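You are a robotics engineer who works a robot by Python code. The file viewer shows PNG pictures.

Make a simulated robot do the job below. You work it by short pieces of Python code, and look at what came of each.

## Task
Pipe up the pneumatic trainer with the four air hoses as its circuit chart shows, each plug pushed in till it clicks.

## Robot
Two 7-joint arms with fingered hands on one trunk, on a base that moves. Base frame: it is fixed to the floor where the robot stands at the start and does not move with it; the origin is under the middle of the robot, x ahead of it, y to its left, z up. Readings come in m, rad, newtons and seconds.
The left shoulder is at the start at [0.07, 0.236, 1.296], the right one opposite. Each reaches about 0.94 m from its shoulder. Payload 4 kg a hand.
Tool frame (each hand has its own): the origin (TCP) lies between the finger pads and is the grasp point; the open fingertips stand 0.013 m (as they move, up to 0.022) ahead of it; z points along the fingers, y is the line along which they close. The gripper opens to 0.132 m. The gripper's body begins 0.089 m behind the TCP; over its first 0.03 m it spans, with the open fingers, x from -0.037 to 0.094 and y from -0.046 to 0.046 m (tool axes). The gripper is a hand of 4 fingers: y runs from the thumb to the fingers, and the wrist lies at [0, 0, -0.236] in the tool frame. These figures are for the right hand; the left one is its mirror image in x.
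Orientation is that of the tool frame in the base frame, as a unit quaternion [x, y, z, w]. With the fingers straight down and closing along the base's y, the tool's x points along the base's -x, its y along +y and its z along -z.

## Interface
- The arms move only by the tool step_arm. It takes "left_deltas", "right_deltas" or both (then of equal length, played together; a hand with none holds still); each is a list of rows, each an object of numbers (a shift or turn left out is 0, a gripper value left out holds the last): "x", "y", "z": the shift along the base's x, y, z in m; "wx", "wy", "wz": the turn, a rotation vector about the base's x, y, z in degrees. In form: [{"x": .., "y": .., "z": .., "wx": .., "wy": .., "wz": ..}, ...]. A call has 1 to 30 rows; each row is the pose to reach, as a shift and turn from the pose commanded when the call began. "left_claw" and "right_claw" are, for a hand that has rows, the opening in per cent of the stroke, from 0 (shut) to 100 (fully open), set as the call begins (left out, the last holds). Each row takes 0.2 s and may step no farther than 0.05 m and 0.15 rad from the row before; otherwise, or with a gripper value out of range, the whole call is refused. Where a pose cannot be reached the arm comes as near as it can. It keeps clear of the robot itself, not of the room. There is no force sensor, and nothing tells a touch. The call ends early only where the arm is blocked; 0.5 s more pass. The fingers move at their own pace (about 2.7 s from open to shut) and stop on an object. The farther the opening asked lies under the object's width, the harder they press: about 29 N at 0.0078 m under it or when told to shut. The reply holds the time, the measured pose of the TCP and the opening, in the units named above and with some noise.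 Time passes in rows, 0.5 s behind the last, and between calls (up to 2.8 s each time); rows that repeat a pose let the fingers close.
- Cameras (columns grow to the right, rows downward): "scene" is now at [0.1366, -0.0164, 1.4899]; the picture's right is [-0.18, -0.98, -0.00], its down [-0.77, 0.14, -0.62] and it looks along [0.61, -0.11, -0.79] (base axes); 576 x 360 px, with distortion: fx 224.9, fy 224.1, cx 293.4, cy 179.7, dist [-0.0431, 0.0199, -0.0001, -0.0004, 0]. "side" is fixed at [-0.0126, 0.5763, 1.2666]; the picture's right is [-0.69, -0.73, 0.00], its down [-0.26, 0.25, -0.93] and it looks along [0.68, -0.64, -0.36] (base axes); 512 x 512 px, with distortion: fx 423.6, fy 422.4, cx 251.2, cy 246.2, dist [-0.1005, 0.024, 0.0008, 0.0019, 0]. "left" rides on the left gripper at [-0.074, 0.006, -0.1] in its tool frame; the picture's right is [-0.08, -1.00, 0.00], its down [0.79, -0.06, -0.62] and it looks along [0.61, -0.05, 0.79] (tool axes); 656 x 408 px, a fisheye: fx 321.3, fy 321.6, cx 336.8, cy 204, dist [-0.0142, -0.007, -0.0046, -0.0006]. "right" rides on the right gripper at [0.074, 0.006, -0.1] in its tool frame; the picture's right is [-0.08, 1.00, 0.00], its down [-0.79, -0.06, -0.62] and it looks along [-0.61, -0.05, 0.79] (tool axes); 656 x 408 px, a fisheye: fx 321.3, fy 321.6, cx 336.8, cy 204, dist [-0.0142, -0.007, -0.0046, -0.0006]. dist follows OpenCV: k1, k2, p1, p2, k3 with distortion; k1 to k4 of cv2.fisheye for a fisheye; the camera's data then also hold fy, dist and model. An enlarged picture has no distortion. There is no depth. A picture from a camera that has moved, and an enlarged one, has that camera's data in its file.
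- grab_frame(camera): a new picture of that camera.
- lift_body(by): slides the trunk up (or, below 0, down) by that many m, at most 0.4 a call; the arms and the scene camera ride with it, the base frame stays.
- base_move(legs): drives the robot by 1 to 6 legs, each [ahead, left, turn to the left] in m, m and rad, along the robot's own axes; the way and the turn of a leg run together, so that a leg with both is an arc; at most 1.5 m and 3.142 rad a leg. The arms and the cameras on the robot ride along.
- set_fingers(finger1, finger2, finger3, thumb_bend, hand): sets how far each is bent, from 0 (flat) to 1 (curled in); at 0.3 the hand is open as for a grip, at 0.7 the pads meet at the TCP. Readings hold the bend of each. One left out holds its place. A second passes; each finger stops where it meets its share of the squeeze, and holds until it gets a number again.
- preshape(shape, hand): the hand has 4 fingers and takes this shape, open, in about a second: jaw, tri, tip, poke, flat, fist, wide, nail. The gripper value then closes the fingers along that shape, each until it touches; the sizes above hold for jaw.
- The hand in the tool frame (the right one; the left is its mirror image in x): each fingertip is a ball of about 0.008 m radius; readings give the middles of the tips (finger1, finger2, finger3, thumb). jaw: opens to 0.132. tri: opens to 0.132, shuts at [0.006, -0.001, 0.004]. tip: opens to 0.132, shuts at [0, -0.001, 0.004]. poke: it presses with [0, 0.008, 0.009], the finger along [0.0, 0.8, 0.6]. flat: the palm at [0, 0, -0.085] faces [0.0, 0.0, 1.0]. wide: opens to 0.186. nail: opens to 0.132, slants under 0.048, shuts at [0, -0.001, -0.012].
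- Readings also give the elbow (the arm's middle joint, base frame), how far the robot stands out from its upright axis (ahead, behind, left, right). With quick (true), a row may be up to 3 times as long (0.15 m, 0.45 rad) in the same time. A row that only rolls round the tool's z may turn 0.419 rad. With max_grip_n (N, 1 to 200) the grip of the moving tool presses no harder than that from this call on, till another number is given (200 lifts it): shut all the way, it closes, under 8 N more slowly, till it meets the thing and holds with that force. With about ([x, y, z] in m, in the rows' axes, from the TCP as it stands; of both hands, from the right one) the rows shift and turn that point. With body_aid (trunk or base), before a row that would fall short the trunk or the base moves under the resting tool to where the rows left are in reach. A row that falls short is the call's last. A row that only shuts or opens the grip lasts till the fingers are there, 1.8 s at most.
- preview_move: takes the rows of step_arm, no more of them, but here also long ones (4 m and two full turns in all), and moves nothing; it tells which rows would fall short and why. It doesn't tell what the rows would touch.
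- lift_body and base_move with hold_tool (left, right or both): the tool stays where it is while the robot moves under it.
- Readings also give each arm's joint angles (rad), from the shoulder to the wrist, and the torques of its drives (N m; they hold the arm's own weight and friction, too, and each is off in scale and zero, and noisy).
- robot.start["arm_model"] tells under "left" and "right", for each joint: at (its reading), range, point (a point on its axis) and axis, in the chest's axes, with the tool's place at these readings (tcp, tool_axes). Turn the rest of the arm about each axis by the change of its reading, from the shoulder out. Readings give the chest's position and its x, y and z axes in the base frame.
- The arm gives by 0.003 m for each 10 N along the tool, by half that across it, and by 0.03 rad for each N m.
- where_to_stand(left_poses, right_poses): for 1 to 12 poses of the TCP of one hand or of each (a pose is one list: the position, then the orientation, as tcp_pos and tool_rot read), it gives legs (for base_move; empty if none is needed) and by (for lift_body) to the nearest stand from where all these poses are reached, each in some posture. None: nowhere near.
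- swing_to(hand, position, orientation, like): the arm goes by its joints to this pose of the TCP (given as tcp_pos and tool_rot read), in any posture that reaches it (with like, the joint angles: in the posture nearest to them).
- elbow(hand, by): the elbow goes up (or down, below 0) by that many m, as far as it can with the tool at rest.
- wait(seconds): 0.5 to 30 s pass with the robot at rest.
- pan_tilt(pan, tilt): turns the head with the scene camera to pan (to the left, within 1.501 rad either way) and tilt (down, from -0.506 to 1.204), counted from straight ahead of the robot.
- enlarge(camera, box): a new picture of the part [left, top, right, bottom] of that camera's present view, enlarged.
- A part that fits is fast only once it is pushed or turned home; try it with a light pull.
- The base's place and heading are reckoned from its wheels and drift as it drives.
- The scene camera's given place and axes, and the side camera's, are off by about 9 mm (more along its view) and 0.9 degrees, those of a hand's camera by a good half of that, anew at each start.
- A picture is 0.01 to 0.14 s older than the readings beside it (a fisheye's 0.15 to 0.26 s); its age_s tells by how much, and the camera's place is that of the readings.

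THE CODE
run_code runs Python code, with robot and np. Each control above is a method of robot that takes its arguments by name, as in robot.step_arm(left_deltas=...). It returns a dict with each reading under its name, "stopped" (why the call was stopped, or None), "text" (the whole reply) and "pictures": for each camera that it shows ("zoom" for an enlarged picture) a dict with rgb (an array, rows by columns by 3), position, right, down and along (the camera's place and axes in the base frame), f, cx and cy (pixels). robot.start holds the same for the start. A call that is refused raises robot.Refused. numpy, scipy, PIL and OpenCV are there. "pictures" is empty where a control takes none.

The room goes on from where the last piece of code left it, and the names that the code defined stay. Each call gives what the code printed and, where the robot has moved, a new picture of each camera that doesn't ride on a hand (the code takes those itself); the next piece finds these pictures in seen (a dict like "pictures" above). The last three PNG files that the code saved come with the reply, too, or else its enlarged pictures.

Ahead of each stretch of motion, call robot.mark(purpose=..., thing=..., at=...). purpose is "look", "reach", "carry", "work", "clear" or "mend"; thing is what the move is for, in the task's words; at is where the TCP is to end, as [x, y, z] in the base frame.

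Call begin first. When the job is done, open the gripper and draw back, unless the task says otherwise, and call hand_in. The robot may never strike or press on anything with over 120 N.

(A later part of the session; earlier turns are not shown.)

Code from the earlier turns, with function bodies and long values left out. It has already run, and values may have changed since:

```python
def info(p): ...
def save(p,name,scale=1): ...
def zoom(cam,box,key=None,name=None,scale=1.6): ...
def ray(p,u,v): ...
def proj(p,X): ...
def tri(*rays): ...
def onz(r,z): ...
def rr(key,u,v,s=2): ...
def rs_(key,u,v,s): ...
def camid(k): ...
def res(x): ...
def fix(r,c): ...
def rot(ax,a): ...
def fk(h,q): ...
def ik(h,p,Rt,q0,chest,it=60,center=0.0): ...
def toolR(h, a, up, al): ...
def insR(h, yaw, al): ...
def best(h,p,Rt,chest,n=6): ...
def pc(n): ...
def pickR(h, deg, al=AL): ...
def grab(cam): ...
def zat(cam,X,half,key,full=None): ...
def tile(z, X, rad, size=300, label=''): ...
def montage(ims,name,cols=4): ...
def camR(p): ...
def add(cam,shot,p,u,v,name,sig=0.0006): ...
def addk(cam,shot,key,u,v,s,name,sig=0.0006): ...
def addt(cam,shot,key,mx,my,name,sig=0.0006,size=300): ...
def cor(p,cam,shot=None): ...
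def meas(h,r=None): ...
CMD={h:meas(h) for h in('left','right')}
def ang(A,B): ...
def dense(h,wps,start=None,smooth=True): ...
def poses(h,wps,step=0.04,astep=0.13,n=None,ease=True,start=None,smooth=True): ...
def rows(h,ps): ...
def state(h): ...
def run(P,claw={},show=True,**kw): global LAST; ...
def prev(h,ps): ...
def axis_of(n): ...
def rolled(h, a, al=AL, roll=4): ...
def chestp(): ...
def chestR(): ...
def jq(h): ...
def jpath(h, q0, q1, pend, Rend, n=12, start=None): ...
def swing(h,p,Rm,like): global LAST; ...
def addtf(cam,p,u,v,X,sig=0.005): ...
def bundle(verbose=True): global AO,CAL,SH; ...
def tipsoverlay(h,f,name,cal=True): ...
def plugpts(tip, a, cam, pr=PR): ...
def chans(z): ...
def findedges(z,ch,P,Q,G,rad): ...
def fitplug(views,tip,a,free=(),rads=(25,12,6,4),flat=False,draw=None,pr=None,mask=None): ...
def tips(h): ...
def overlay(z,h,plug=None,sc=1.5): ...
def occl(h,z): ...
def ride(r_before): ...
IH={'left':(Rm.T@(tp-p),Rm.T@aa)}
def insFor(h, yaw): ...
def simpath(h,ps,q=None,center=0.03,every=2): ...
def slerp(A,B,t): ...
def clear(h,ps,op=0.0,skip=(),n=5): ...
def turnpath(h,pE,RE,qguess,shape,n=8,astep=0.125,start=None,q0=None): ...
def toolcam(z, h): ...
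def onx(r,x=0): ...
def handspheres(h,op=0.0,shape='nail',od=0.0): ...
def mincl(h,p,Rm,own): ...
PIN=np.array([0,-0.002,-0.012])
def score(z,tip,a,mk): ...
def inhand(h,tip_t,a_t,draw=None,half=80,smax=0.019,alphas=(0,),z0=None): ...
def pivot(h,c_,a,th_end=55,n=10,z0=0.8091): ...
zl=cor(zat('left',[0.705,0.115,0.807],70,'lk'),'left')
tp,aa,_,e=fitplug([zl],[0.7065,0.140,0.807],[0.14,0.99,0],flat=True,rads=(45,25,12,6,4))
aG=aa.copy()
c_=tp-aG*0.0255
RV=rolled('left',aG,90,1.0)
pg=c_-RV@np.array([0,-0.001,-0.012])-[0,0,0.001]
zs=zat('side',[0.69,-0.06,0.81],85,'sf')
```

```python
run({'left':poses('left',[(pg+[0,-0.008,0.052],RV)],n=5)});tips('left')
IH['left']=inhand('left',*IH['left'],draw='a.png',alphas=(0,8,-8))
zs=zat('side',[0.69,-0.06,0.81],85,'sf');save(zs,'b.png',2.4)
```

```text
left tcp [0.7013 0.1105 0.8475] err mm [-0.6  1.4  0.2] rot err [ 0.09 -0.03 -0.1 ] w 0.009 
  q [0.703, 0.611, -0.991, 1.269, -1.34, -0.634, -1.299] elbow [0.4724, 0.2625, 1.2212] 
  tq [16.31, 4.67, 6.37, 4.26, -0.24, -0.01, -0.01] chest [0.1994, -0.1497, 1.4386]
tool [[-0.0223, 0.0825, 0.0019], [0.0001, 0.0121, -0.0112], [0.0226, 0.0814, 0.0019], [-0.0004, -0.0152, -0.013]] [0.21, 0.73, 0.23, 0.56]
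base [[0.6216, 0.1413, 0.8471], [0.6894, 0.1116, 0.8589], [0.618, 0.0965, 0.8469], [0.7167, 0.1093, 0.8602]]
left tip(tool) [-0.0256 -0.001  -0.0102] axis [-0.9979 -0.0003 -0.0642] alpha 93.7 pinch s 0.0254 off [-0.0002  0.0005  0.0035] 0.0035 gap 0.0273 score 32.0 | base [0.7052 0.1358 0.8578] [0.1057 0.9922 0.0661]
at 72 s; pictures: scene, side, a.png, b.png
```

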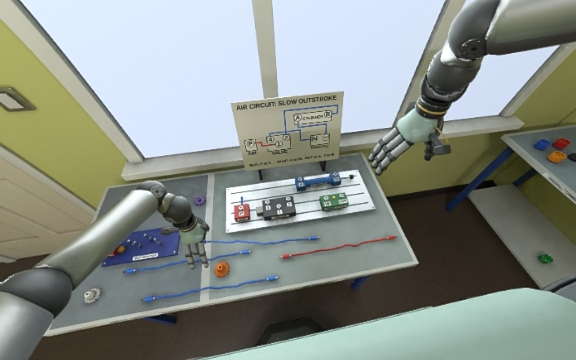

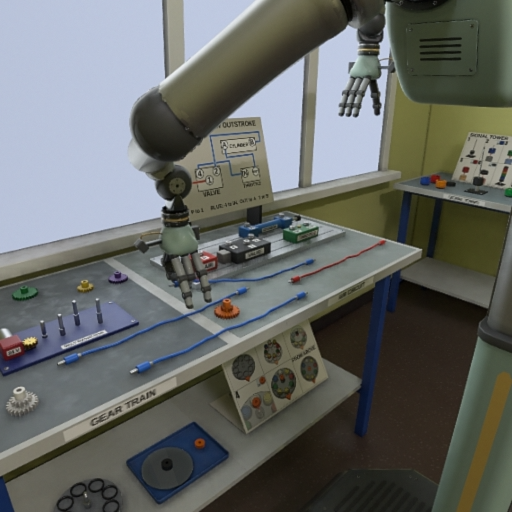

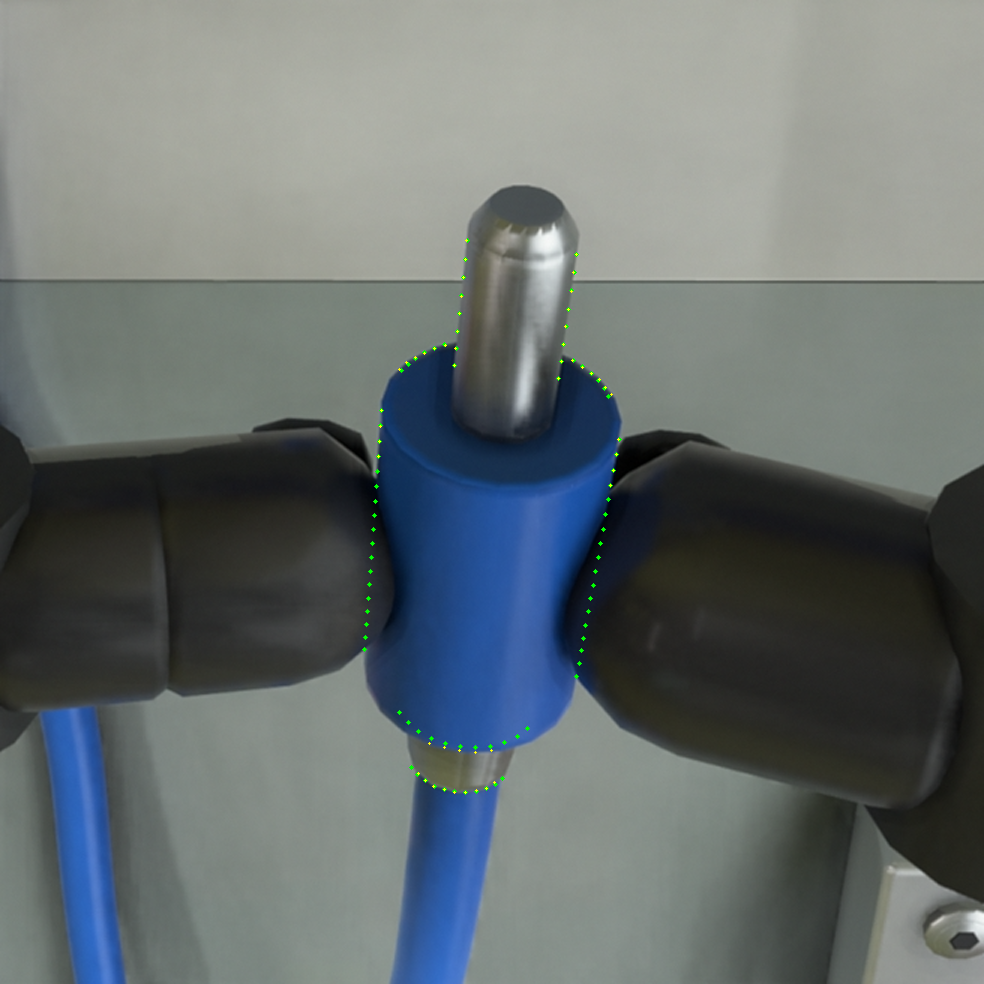

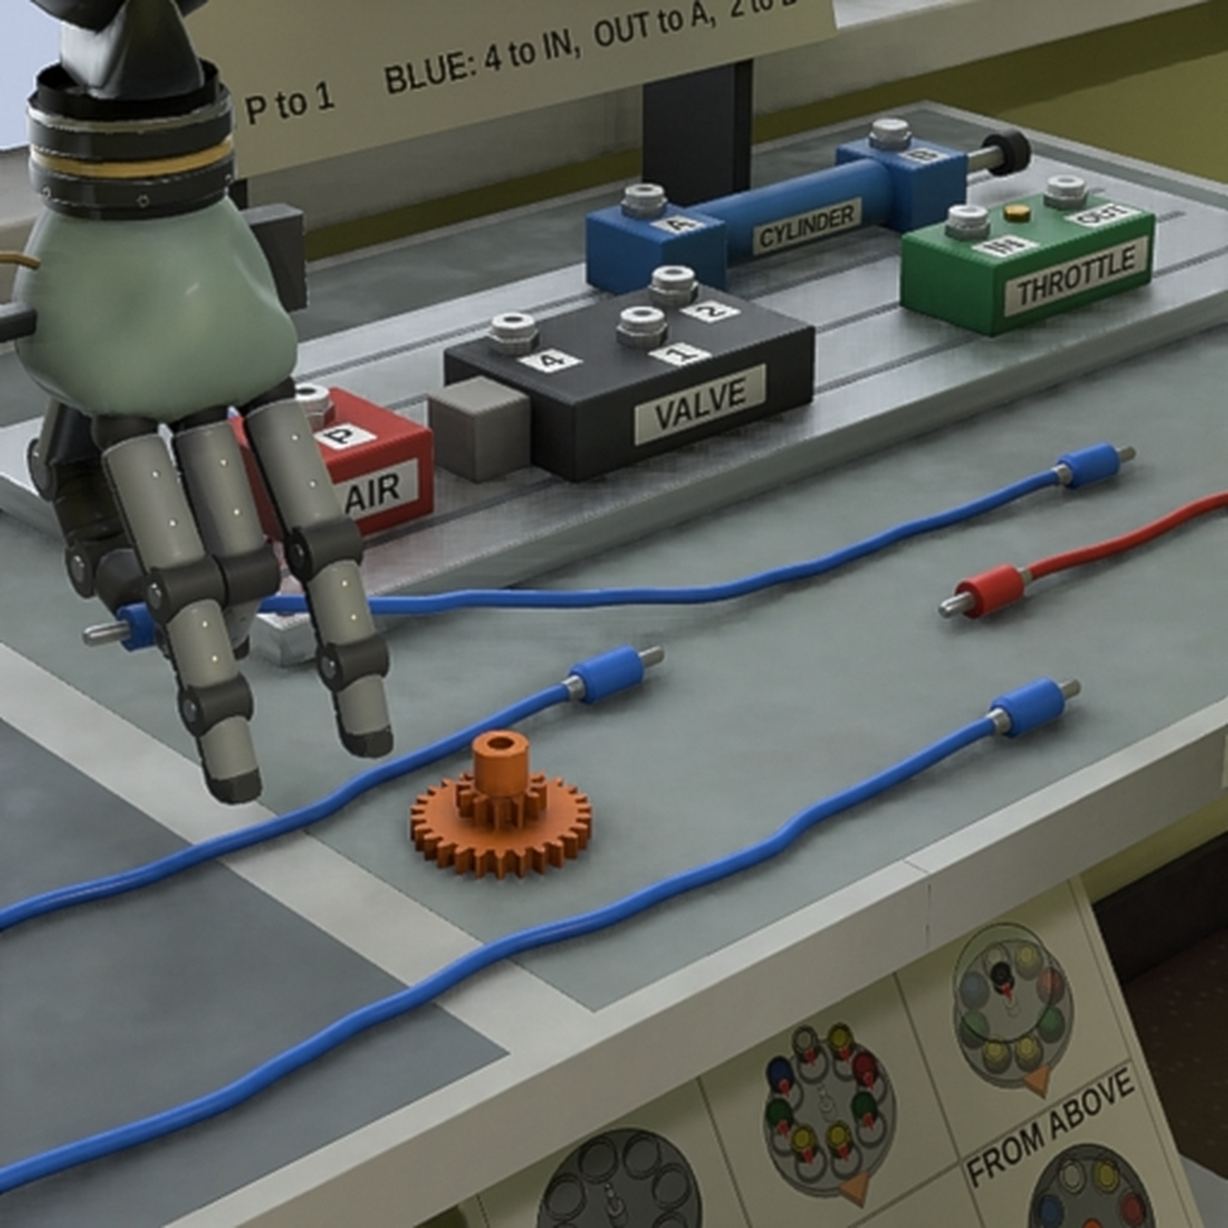

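```python
LAST=robot.wait(seconds=3.0);tips('left')
IH['left']=inhand('left',*IH['left'],draw='a.png')
```

```text
tool [[-0.0223, 0.0825, 0.0019], [0.0001, 0.0121, -0.0112], [0.0226, 0.0814, 0.0019], [-0.0004, -0.0152, -0.013]] [0.21, 0.73, 0.23, 0.56]
base [[0.6217, 0.1414, 0.8469], [0.6895, 0.1117, 0.8587], [0.6181, 0.0966, 0.8467], [0.7168, 0.1094, 0.86]]
left tip(tool) [-0.0256 -0.0011 -0.0103] axis [-0.9976 -0.0025 -0.0689] alpha 93.9 pinch s 0.0254 off [-0.0002  0.0006  0.0035] 0.0035 gap 0.0273 score 32.0 | base [0.7053 0.1359 0.8577] [0.1079 0.9916 0.0707]
at 75 s; pictures: scene, side, a.png
```

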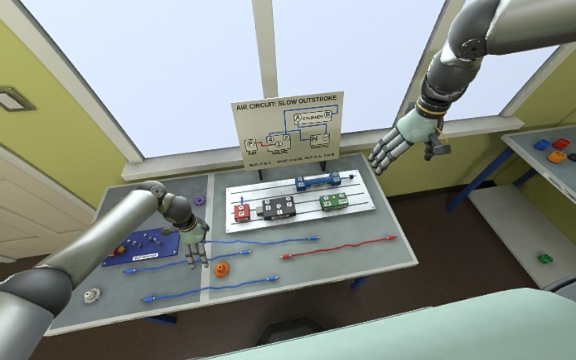

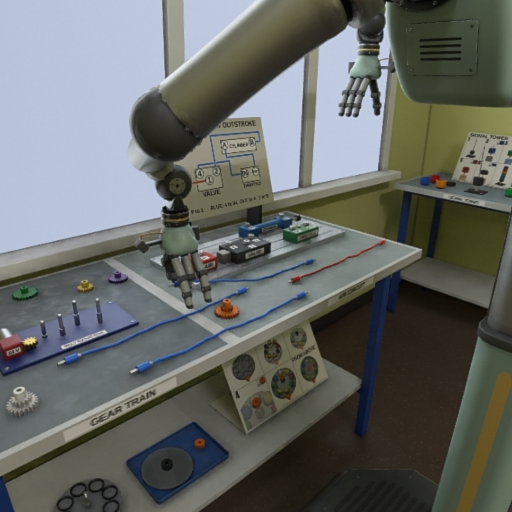

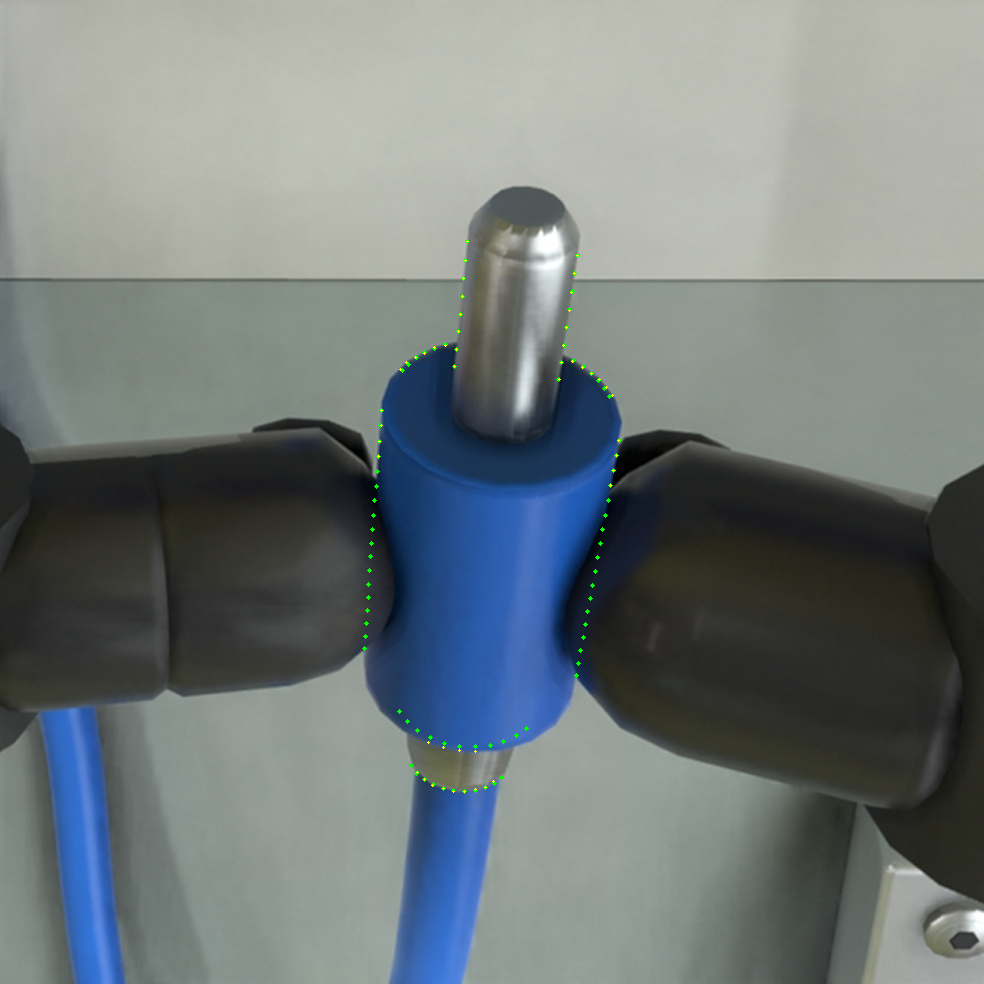

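```python
def holdR(h,tipdir,wristdir,al=90):
    # plug along tipdir, hand coming from wristdir (made square to the plug), camera on the tip side
    return toolR(h,tipdir,wristdir,al)
def sph(az,el): az,el=np.radians([az,el]);return np.array([np.cos(el)*np.cos(az),np.cos(el)*np.sin(az),np.sin(el)])
P0=CMD['left'][0]+CMD['left'][1]@PIN
keys=[([0.698,0.085,0.93],sph(86,14),[-0.55,0.0,0.85]),
      ([0.692,0.025,1.03],sph(88,30),[-0.95,0.05,0.4]),
      ([0.685,-0.07,1.13],sph(88,42),[-1,0.2,0.2]),
      ([0.678,-0.18,1.215],sph(85,52),[-1,0.3,0.1]),
      ([0.675,-0.255,1.30],sph(80,58),[-1,0.35,0.1])]
wp=[]
for p,t,w in keys:
    Rm=holdR('left',t,w);wp.append((np.array(p)-Rm@PIN,Rm))
psH=poses('left',wp,step=0.028,astep=0.11)
print(len(psH));prev('left',psH);SPARE=1.3;clear('left',psH);simpath('left',psH,every=3)
print(wp[-1][1])
```

```text
28
left hand would fall short: row 17, 18, 19, 20, 21, 22, 23, 24, 25 (row 17: joint 3, 6 at its end (1 is at the shoulder); short by 0.009 m and 0.035 rad; another posture of the arm reaches the last pose; with body_aid the robot looks for a place from which the rows are in reach)
left fingertips at the last pose, as now bent (base frame): [[0.71, -0.177, 1.275], [0.679, -0.244, 1.293], [0.706, -0.203, 1.237], [0.671, -0.265, 1.307]]
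left clear: [('hub', 28, 'f3', 2), ('gear', 31, 'f3', 0), ('table', 37, 'f3', 0), ('board', 79, 'th', 0), ('gplate', 90, 'f1', 0)]
0 [ 0.7   0.64 -1.03  1.34 -1.3  -0.66 -1.26] e 0.0 m 0.17 [0.47 0.27 1.22]
3 [ 0.63  0.79 -1.13  1.72 -1.04 -0.93 -1.21] e 0.0 m 0.43 [0.43 0.31 1.23]
6 [ 0.73  0.9  -1.51  1.96 -0.33 -1.22 -1.54] e 0.0 m 0.55 [0.43 0.34 1.26]
9 [ 1.45  0.52 -2.57  2.04  0.36 -1.48 -1.4 ] e 0.0448 m 0.0 [0.57 0.24 1.38]
12 [ 1.42  0.37 -2.52  2.06 -0.45 -1.83 -0.76] e 0.0 m 0.05 [0.59 0.2  1.36]
15 [ 1.35  0.37 -2.33  2.11 -0.68 -2.01 -0.84] e 0.0077 m 0.0 [0.59 0.19 1.35]
18 [ 1.44  0.23 -2.34  2.15 -0.56 -2.01 -1.08] e 0.0375 m 0.0 [0.6  0.15 1.37]
21 [ 1.52  0.12 -2.28  2.17 -0.48 -2.01 -1.31] e 0.0308 m 0.0 [0.61 0.11 1.4 ]
24 [ 1.55  0.09 -2.09  2.19 -0.52 -2.01 -1.55] e 0.0042 m 0.0 [0.61 0.09 1.42]
27 [ 1.51  0.1  -1.88  2.19 -0.57 -1.94 -1.77] e 0.0 m 0.07 [0.61 0.09 1.41]
[[-0.092   0.2331  0.9681]
 [-0.5219  0.8167 -0.2462]
 [-0.848  -0.5279  0.0465]]
at 75 s; pictures: scene, side
```

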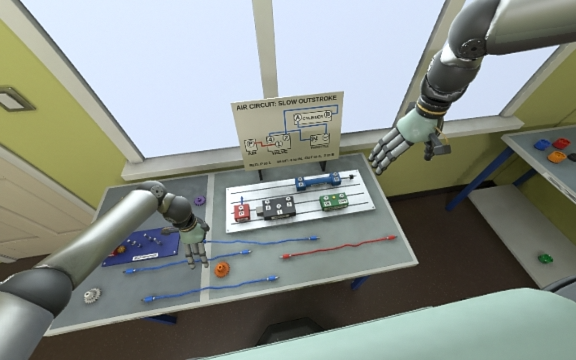

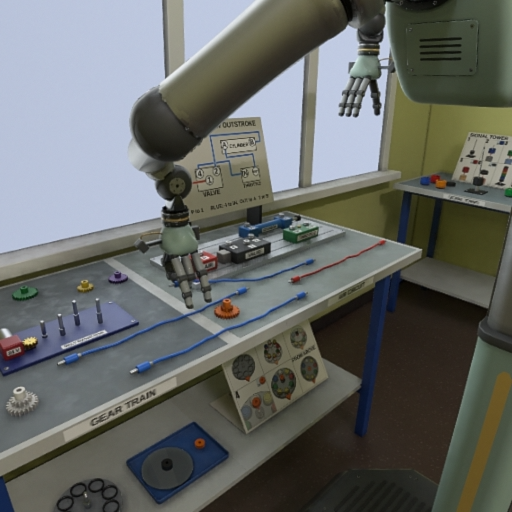

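```python
def trykeys(h,keys,step=0.028,astep=0.11,every=3,pv=True):
    wp=[]
    for p,t,w in keys:
        Rm=holdR(h,t,w);wp.append((np.array(p)-Rm@PIN,Rm))
    ps=poses(h,wp,step=step,astep=astep);print(len(ps))
    if pv: prev(h,ps)
    clear(h,ps);simpath(h,ps,every=every,center=0.06);return ps
keys=[([0.702,0.085,0.93],sph(80,12),[-0.45,0.1,0.85]),
      ([0.708,0.025,1.03],sph(70,26),[-0.7,0.3,0.55]),
      ([0.715,-0.07,1.13],sph(58,38),[-0.7,0.5,0.35]),
      ([0.72,-0.18,1.215],sph(45,48),[-0.65,0.7,0.2]),
      ([0.72,-0.265,1.30],sph(35,55),[-0.6,0.75,0.12])]
psH=trykeys('left',keys);print(psH[-1][1])
```

```text
27
left hand would fall short: row 16, 17, 18, 19, 20, 21 (row 16: joint 3, 5, 7 at its end (1 is at the shoulder); short by 0.019 m and 0.052 rad; another posture of the arm reaches the last pose; with body_aid the robot looks for a place from which the rows are in reach)
left fingertips at the last pose, as now bent (base frame): [[0.79, -0.22, 1.27], [0.729, -0.258, 1.292], [0.768, -0.236, 1.233], [0.712, -0.271, 1.308]]
left clear: [('hub', 29, 'f3', 0), ('gear', 32, 'f3', 0), ('table', 38, 'f3', 0), ('board', 79, 'th', 0), ('gplate', 90, 'f1', 0)]
0 [ 0.72  0.65 -1.06  1.35 -1.29 -0.63 -1.26] e 0.0 m 0.18 [0.47 0.28 1.23]
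3 [ 0.69  0.81 -1.19  1.74 -1.01 -0.88 -1.24] e 0.0 m 0.45 [0.44 0.32 1.25]
6 [ 0.72  0.95 -1.44  1.99 -0.36 -1.1  -1.66] e 0.0 m 0.52 [0.42 0.35 1.27]
9 [ 0.94  0.91 -2.01  2.08  0.78 -1.08 -2.49] e 0.0 m 0.43 [0.45 0.34 1.29]
12 [ 0.87  0.85 -2.02  2.13  1.17 -0.86 -3.  ] e 0.0048 m 0.0 [0.45 0.33 1.27]
15 [ 1.14  0.72 -2.3   2.17  1.33 -0.78 -3.  ] e 0.0369 m 0.0 [0.51 0.3  1.3 ]
18 [ 1.34  0.61 -2.43  2.18  1.29 -0.73 -3.  ] e 0.0334 m 0.0 [0.55 0.27 1.35]
21 [ 1.45  0.57 -2.37  2.17  1.08 -0.67 -3.  ] e 0.0122 m 0.0 [0.56 0.26 1.38]
24 [ 1.51  0.55 -2.16  2.18  0.75 -0.71 -2.94] e 0.0001 m 0.06 [0.57 0.25 1.4 ]
26 [ 1.58  0.52 -2.09  2.18  0.59 -0.72 -2.84] e 0.0 m 0.16 [0.58 0.24 1.43]
[[-0.4698  0.5952  0.6519]
 [-0.329   0.5672 -0.755 ]
 [-0.8192 -0.5692 -0.0707]]
at 75 s; pictures: scene, side
```

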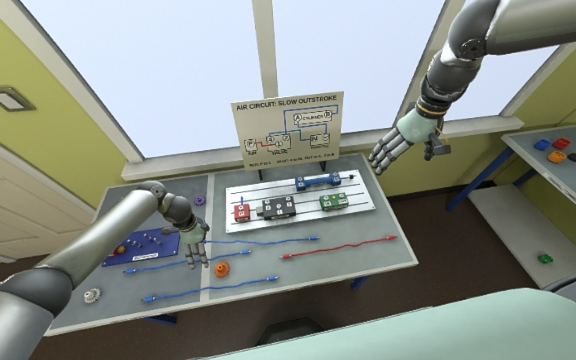

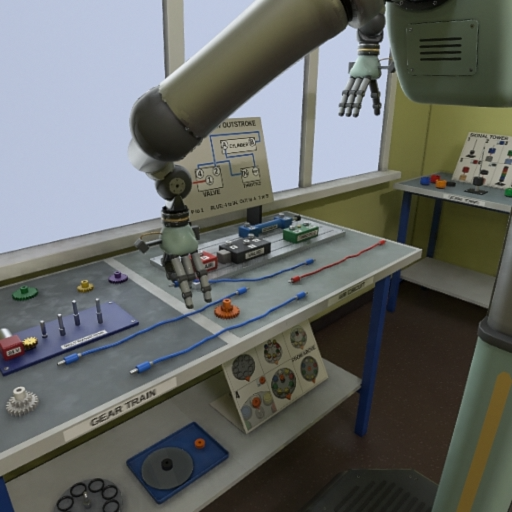

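```python
from scipy.optimize import minimize
def hang2d(th0,wp_=0.25,G=1.5e-3,L=0.379,n=19):
    # th0: direction (rad above level) in which the hose leaves the held plug; wp_: plug weight in m of hose
    ds=L/n
    def E(th):
        t=np.r_[th0,th];z=np.cumsum(np.sin(th))*ds;zm=z-np.sin(th)*ds/2
        return (0.5*G*np.diff(t)**2/ds).sum()+zm.sum()*ds+wp_*(z[-1]+0.02*np.sin(th[-1]))
    th=minimize(E,np.linspace(th0,-1.3,n),method='BFGS',tol=1e-10).x
    return np.cos(th).sum()*ds+0.044*np.cos(th[-1]),np.sin(th).sum()*ds+0.044*np.sin(th[-1]),np.degrees(th[-1])
for e in(0,-20,-35,-55):
    print(e,[np.round(hang2d(np.radians(e),w),3) for w in(0.1,0.3)])
qg=np.array([0.9,0.7,-1.3,1.9,0,-0.6,-1.8])
for el in(15,30):
  for az in(30,50,70,90):
    s=''
    for ro in(30,50,70,90):
        t=sph(az,el);u=np.array([0,0,1.])-t*t[2];u/=np.linalg.norm(u);sd=np.cross([0,0,1.],t);sd/=np.linalg.norm(sd)
        Rm=holdR('left',t,u*np.cos(np.radians(ro))+sd*np.sin(np.radians(ro)))
        ms=[ik('left',np.array(p)-Rm@PIN,Rm,qg,chestp(),center=0.15) for p in([0.73,-0.06,1.12],[0.75,-0.2,1.26])]
        s+=f' ro{ro}:'+'/'.join(f'{m[2]:.2f}' if m[1]<1e-3 else 'X' for m in ms)
    print(el,az,s)
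```

```text
0 [array([  0.08 ,  -0.397, -88.905]), array([  0.061,  -0.403, -89.827])]
-20 [array([  0.064,  -0.407, -89.166]), array([  0.048,  -0.411, -89.868])]
-35 [array([  0.051,  -0.413, -89.353]), array([  0.038,  -0.416, -89.898])]
-55 [array([  0.033,  -0.419, -89.593]), array([  0.025,  -0.42 , -89.936])]
15 30  ro30:0.42/0.39 ro50:0.37/0.43 ro70:0.47/0.38 ro90:0.58/0.48
15 50  ro30:0.32/0.32 ro50:0.28/0.38 ro70:0.34/0.29 ro90:0.42/0.37
15 70  ro30:0.24/0.26 ro50:0.29/0.19 ro70:0.11/0.32 ro90:0.11/X
15 90  ro30:0.02/X ro50:0.27/X ro70:0.28/0.11 ro90:X/X
30 30  ro30:0.33/0.33 ro50:0.30/0.36 ro70:0.34/0.34 ro90:0.36/0.46
30 50  ro30:0.22/0.25 ro50:0.25/0.28 ro70:0.18/0.28 ro90:0.19/0.21
30 70  ro30:0.09/X ro50:0.31/0.09 ro70:X/0.35 ro90:X/X
30 90  ro30:X/X ro50:0.10/X ro70:0.17/0.03 ro90:X/0.10
at 75 s; pictures: none, as the robot has not moved
```

```python
def tw(az,el,ro,h='left'):
    t=sph(az,el);u=np.array([0,0,1.])-t*t[2];u/=np.linalg.norm(u);sd=np.cross([0,0,1.],t);sd/=np.linalg.norm(sd)
    if h=='right': sd=-sd
    return t,u*np.cos(np.radians(ro))+sd*np.sin(np.radians(ro))
keys=[([0.707,0.088,0.93],*tw(77,3,18)),
      ([0.715,0.035,1.02],*tw(66,6,38)),
      ([0.727,-0.05,1.115],*tw(54,9,56)),
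      ([0.738,-0.155,1.195],*tw(44,11,70)),
      ([0.745,-0.245,1.275],*tw(36,12,80))]
psH=trykeys('left',keys);print(psH[-1][1])
```

```text
23
every row is in reach
left fingertips at the last pose, as now bent (base frame): [[0.777, -0.22, 1.196], [0.746, -0.242, 1.261], [0.74, -0.247, 1.188], [0.743, -0.247, 1.288]]
left clear: [('hub', 31, 'f3', 0), ('gear', 36, 'f3', 0), ('table', 43, 'f3', 0), ('board', 81, 'th', 0), ('gplate', 91, 'f1', 0)]
0 [ 0.73  0.66 -1.06  1.36 -1.29 -0.61 -1.26] e 0.0 m 0.17 [0.47 0.28 1.23]
3 [ 0.73  0.86 -1.17  1.79 -1.06 -0.74 -1.25] e 0.0 m 0.4 [0.44 0.33 1.26]
6 [ 0.71  0.98 -1.19  2.05 -0.74 -0.84 -1.5 ] e 0.0 m 0.46 [0.42 0.36 1.28]
9 [ 0.69  1.03 -1.2   2.19 -0.43 -0.84 -1.8 ] e 0.0 m 0.32 [0.4  0.37 1.29]
12 [ 0.7   1.   -1.22  2.24 -0.21 -0.78 -2.05] e 0.0 m 0.27 [0.41 0.36 1.28]
15 [ 0.76  0.91 -1.24  2.24 -0.12 -0.72 -2.17] e 0.0 m 0.28 [0.44 0.34 1.27]
18 [ 0.84  0.79 -1.27  2.2  -0.08 -0.64 -2.23] e 0.0 m 0.32 [0.47 0.31 1.27]
21 [ 0.95  0.67 -1.3   2.14 -0.08 -0.57 -2.22] e 0.0 m 0.38 [0.51 0.28 1.28]
22 [ 0.98  0.66 -1.31  2.12 -0.07 -0.55 -2.21] e 0.0 m 0.39 [0.51 0.28 1.28]
[[-0.7913  0.0636  0.6081]
 [-0.5749  0.2608 -0.7755]
 [-0.2079 -0.9633 -0.1699]]
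at 75 s; pictures: scene, side
```

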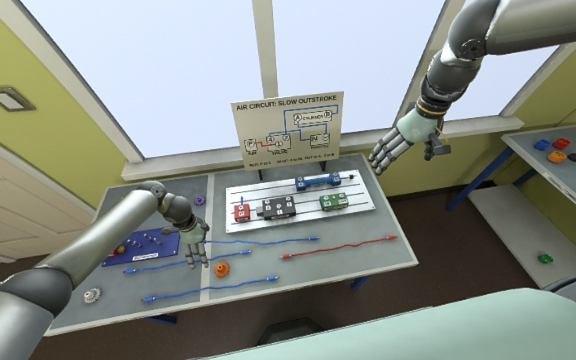

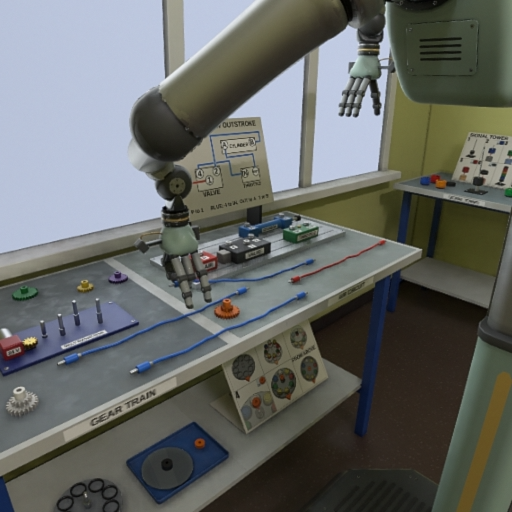

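```python
robot.mark(purpose='carry',thing='first blue hose',at=[float(v) for v in psH[-1][0]])
run({'left':psH[:12]});tips('left')
IH['left']=inhand('left',*IH['left'],draw='a.png',alphas=(0,8,-8))
save(zoom('side',[140,130,360,350]),'b.png',2)
```

```text
left tcp [ 0.7323 -0.0377  1.0905] err mm [-0.4  0.4 -1. ] rot err [0.02 0.19 0.2 ] w 0.008 
  q [0.522, 0.986, -1.004, 2.243, -0.346, -0.815, -2.032] elbow [0.3862, 0.3598, 1.2641] 
  tq [10.57, 6.19, 7.75, 6.04, 1.3, 0.19, -0.03] chest [0.1988, -0.1496, 1.4398]
tool [[-0.022, 0.0898, -0.0032], [0.0007, 0.0124, -0.0103], [0.0223, 0.09, -0.0029], [-0.0004, -0.0152, -0.013]] [0.15, 0.73, 0.14, 0.9]
base [[0.7029, 0.0202, 1.0246], [0.7192, -0.0291, 1.0868], [0.6785, -0.0162, 1.018], [0.73, -0.0391, 1.1103]]
left tip(tool) [-0.0086 -0.0071  0.0178] axis [-0.9553 -0.2634  0.1344] alpha 82.0 pinch s 0.0137 off [ 0.0045 -0.0021  0.0277] 0.028 gap 0.0276 score 10.0 | base [ 0.7529 -0.0403  1.0867] [0.7381 0.6212 0.2631]
at 78 s; pictures: scene, side, a.png, b.png
```

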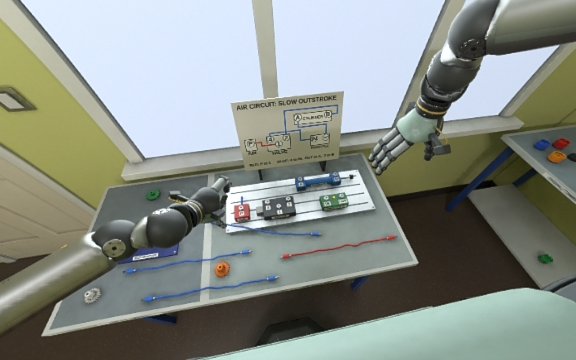

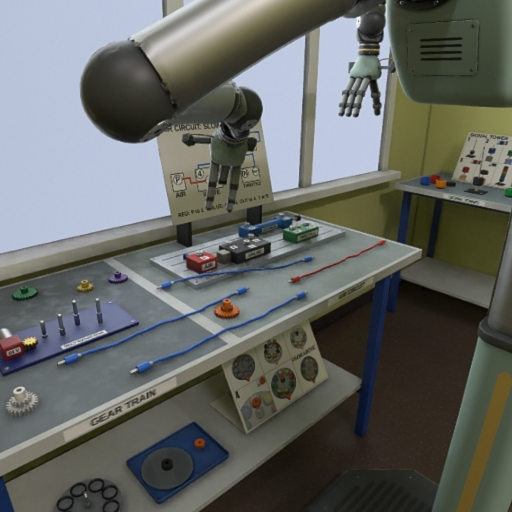

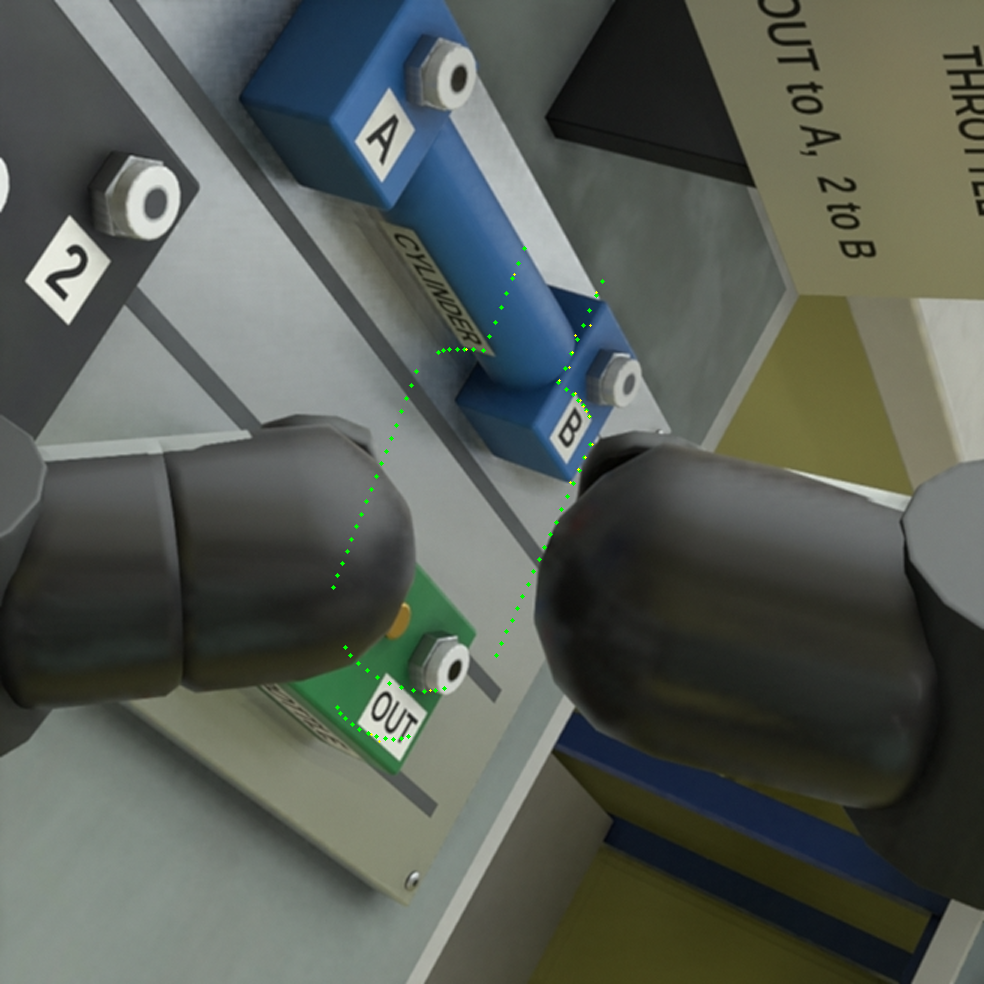

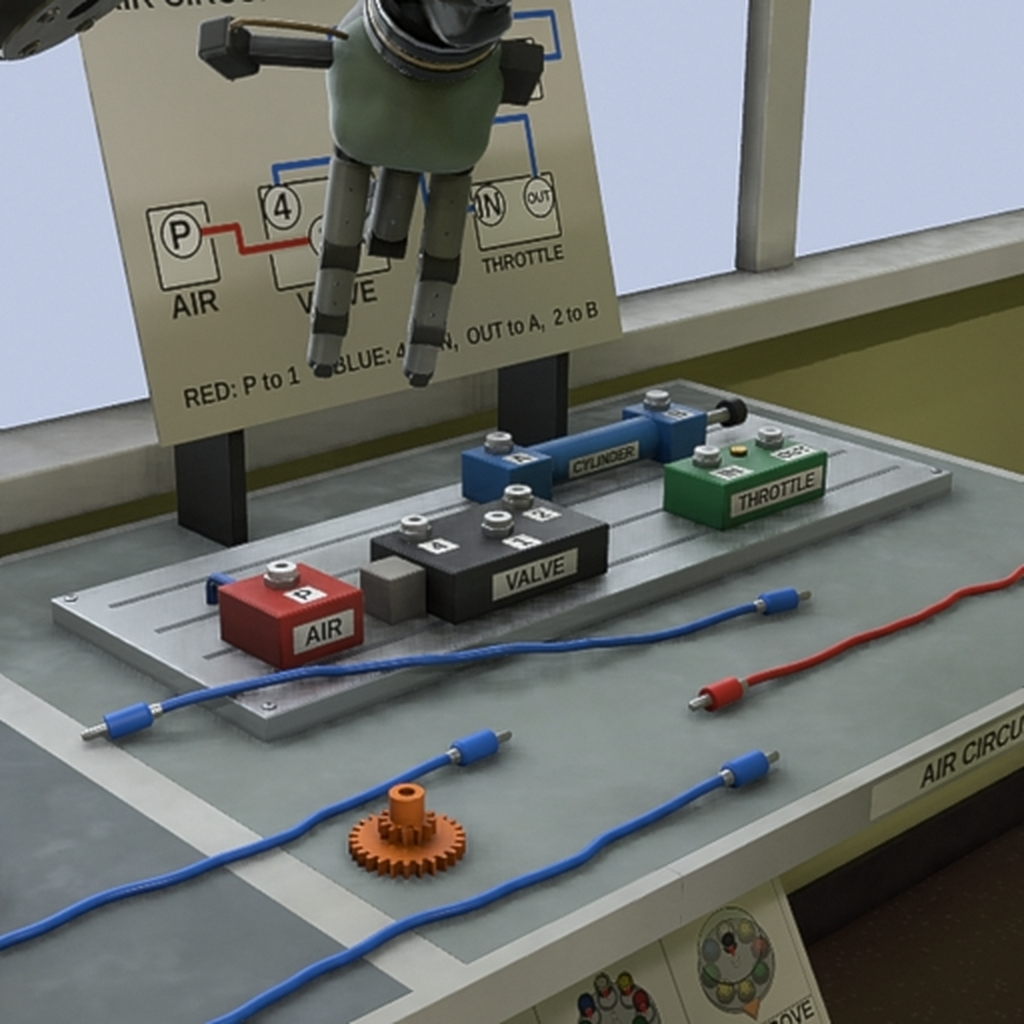

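```python
zs=cor(zoom('side',[135,255,225,320],'s1'),'side');save(zs,'a.png',2)
zc=cor(zoom('scene',[185,185,345,260],'c1'),'scene');save(zc,'b.png',2)
fr=grab('right');save(fr,'r.png',1.5)
```

```text
at 78 s; pictures: a.png, b.png, r.png
```

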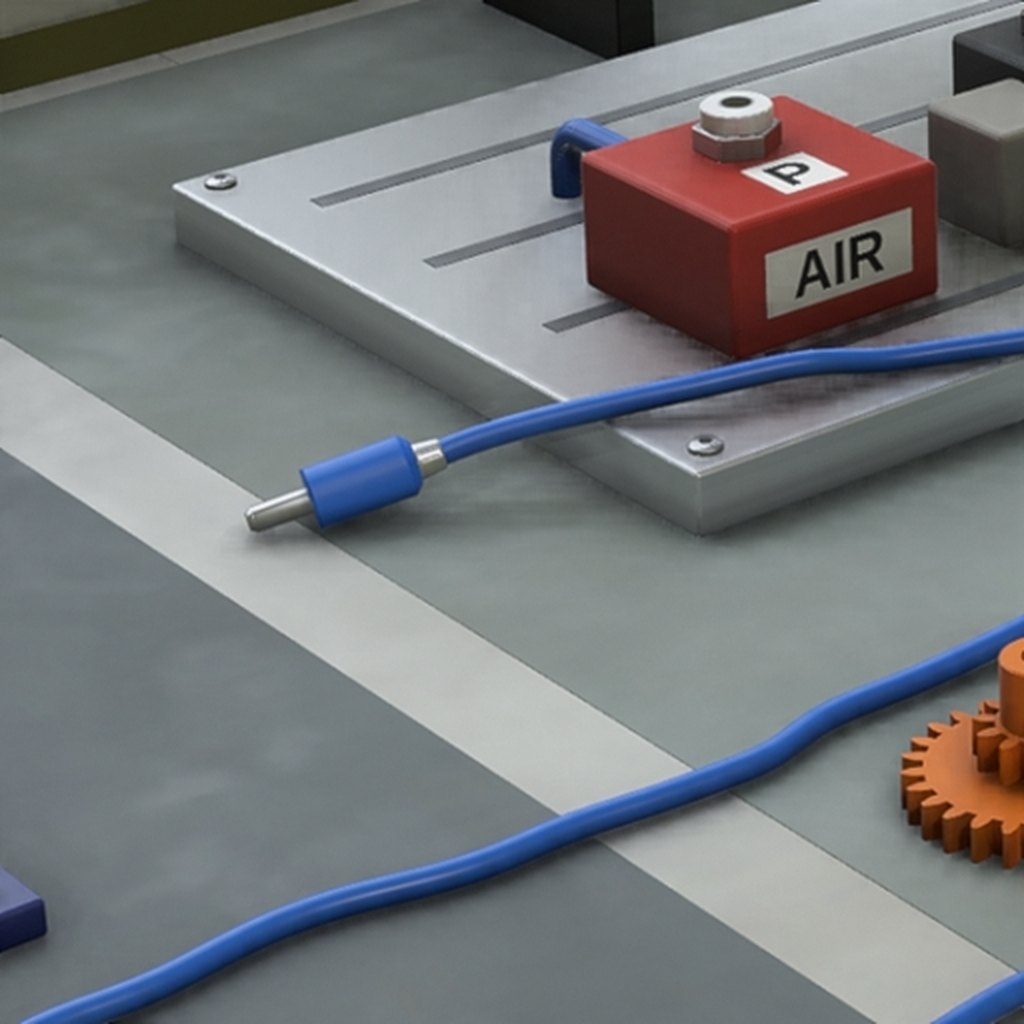

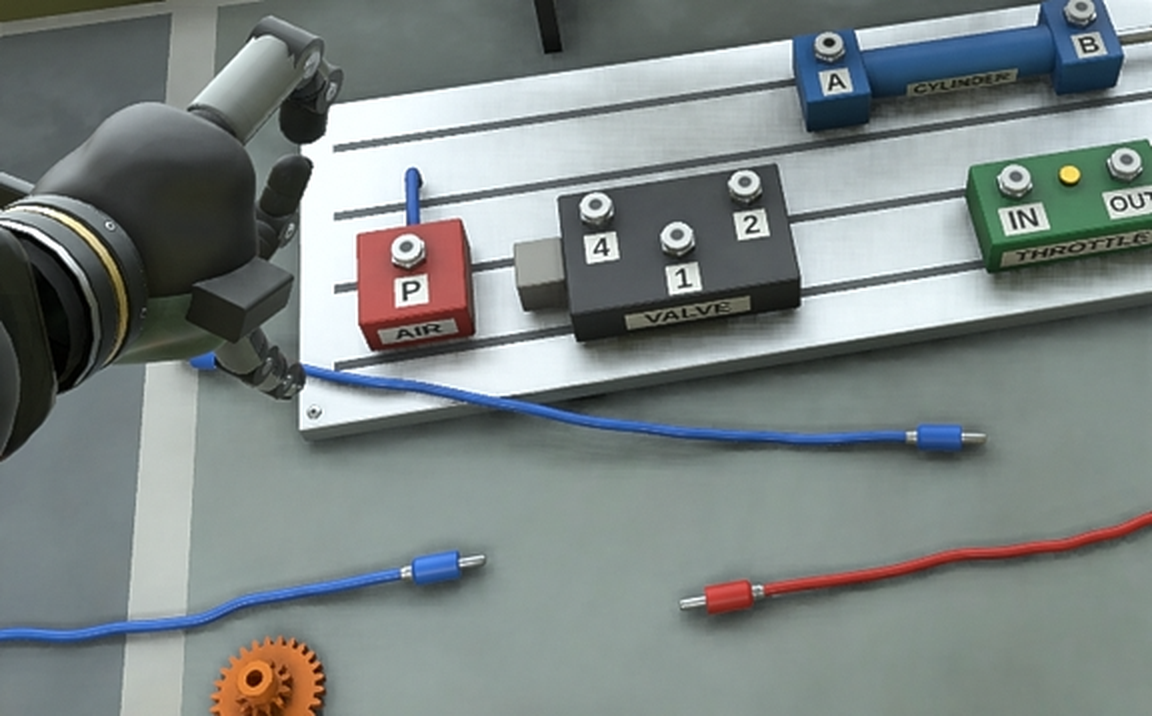

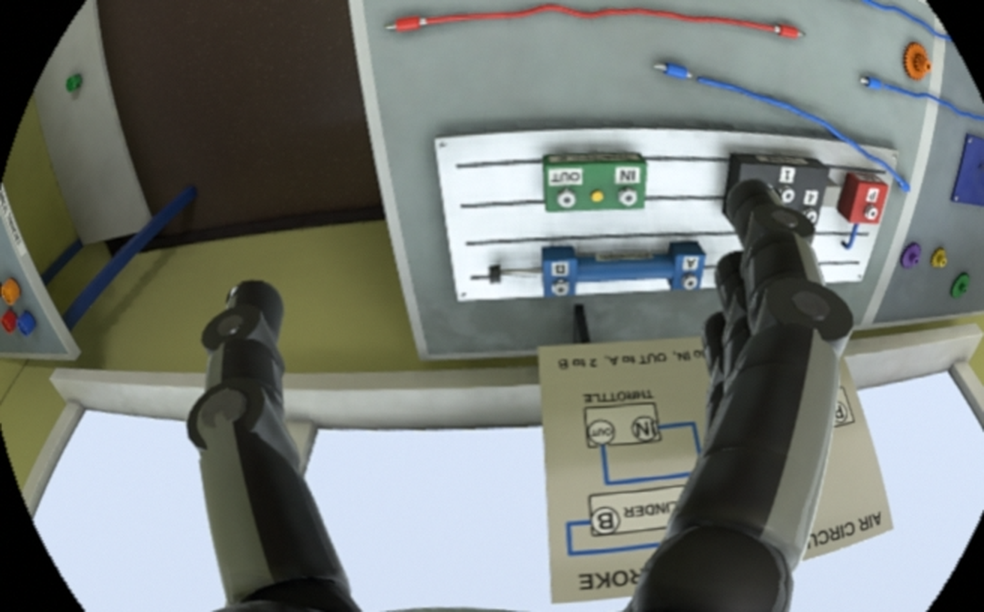

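```python
import inspect
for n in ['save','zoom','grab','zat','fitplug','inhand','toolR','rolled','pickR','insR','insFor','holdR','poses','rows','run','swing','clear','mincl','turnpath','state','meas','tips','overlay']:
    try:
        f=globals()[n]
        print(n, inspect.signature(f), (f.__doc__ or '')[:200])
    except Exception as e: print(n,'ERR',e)
p=grab('side'); save(p,'side.png',2)
p=grab('scene'); save(p,'scene.png',2)
```

```text
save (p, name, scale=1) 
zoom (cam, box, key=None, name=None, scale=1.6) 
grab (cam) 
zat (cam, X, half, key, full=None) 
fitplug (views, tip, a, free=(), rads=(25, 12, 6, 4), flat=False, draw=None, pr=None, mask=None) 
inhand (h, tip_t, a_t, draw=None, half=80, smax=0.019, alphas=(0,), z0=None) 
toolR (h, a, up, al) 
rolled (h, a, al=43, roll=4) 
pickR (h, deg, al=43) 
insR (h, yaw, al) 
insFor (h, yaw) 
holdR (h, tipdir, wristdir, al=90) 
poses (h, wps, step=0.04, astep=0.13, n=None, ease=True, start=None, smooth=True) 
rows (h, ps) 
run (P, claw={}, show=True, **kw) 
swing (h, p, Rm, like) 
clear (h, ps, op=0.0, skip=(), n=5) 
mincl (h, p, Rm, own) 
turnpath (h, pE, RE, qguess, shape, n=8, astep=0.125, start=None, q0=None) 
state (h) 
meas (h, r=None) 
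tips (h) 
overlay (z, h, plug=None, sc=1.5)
at 78 s; pictures: side.png, scene.png
```

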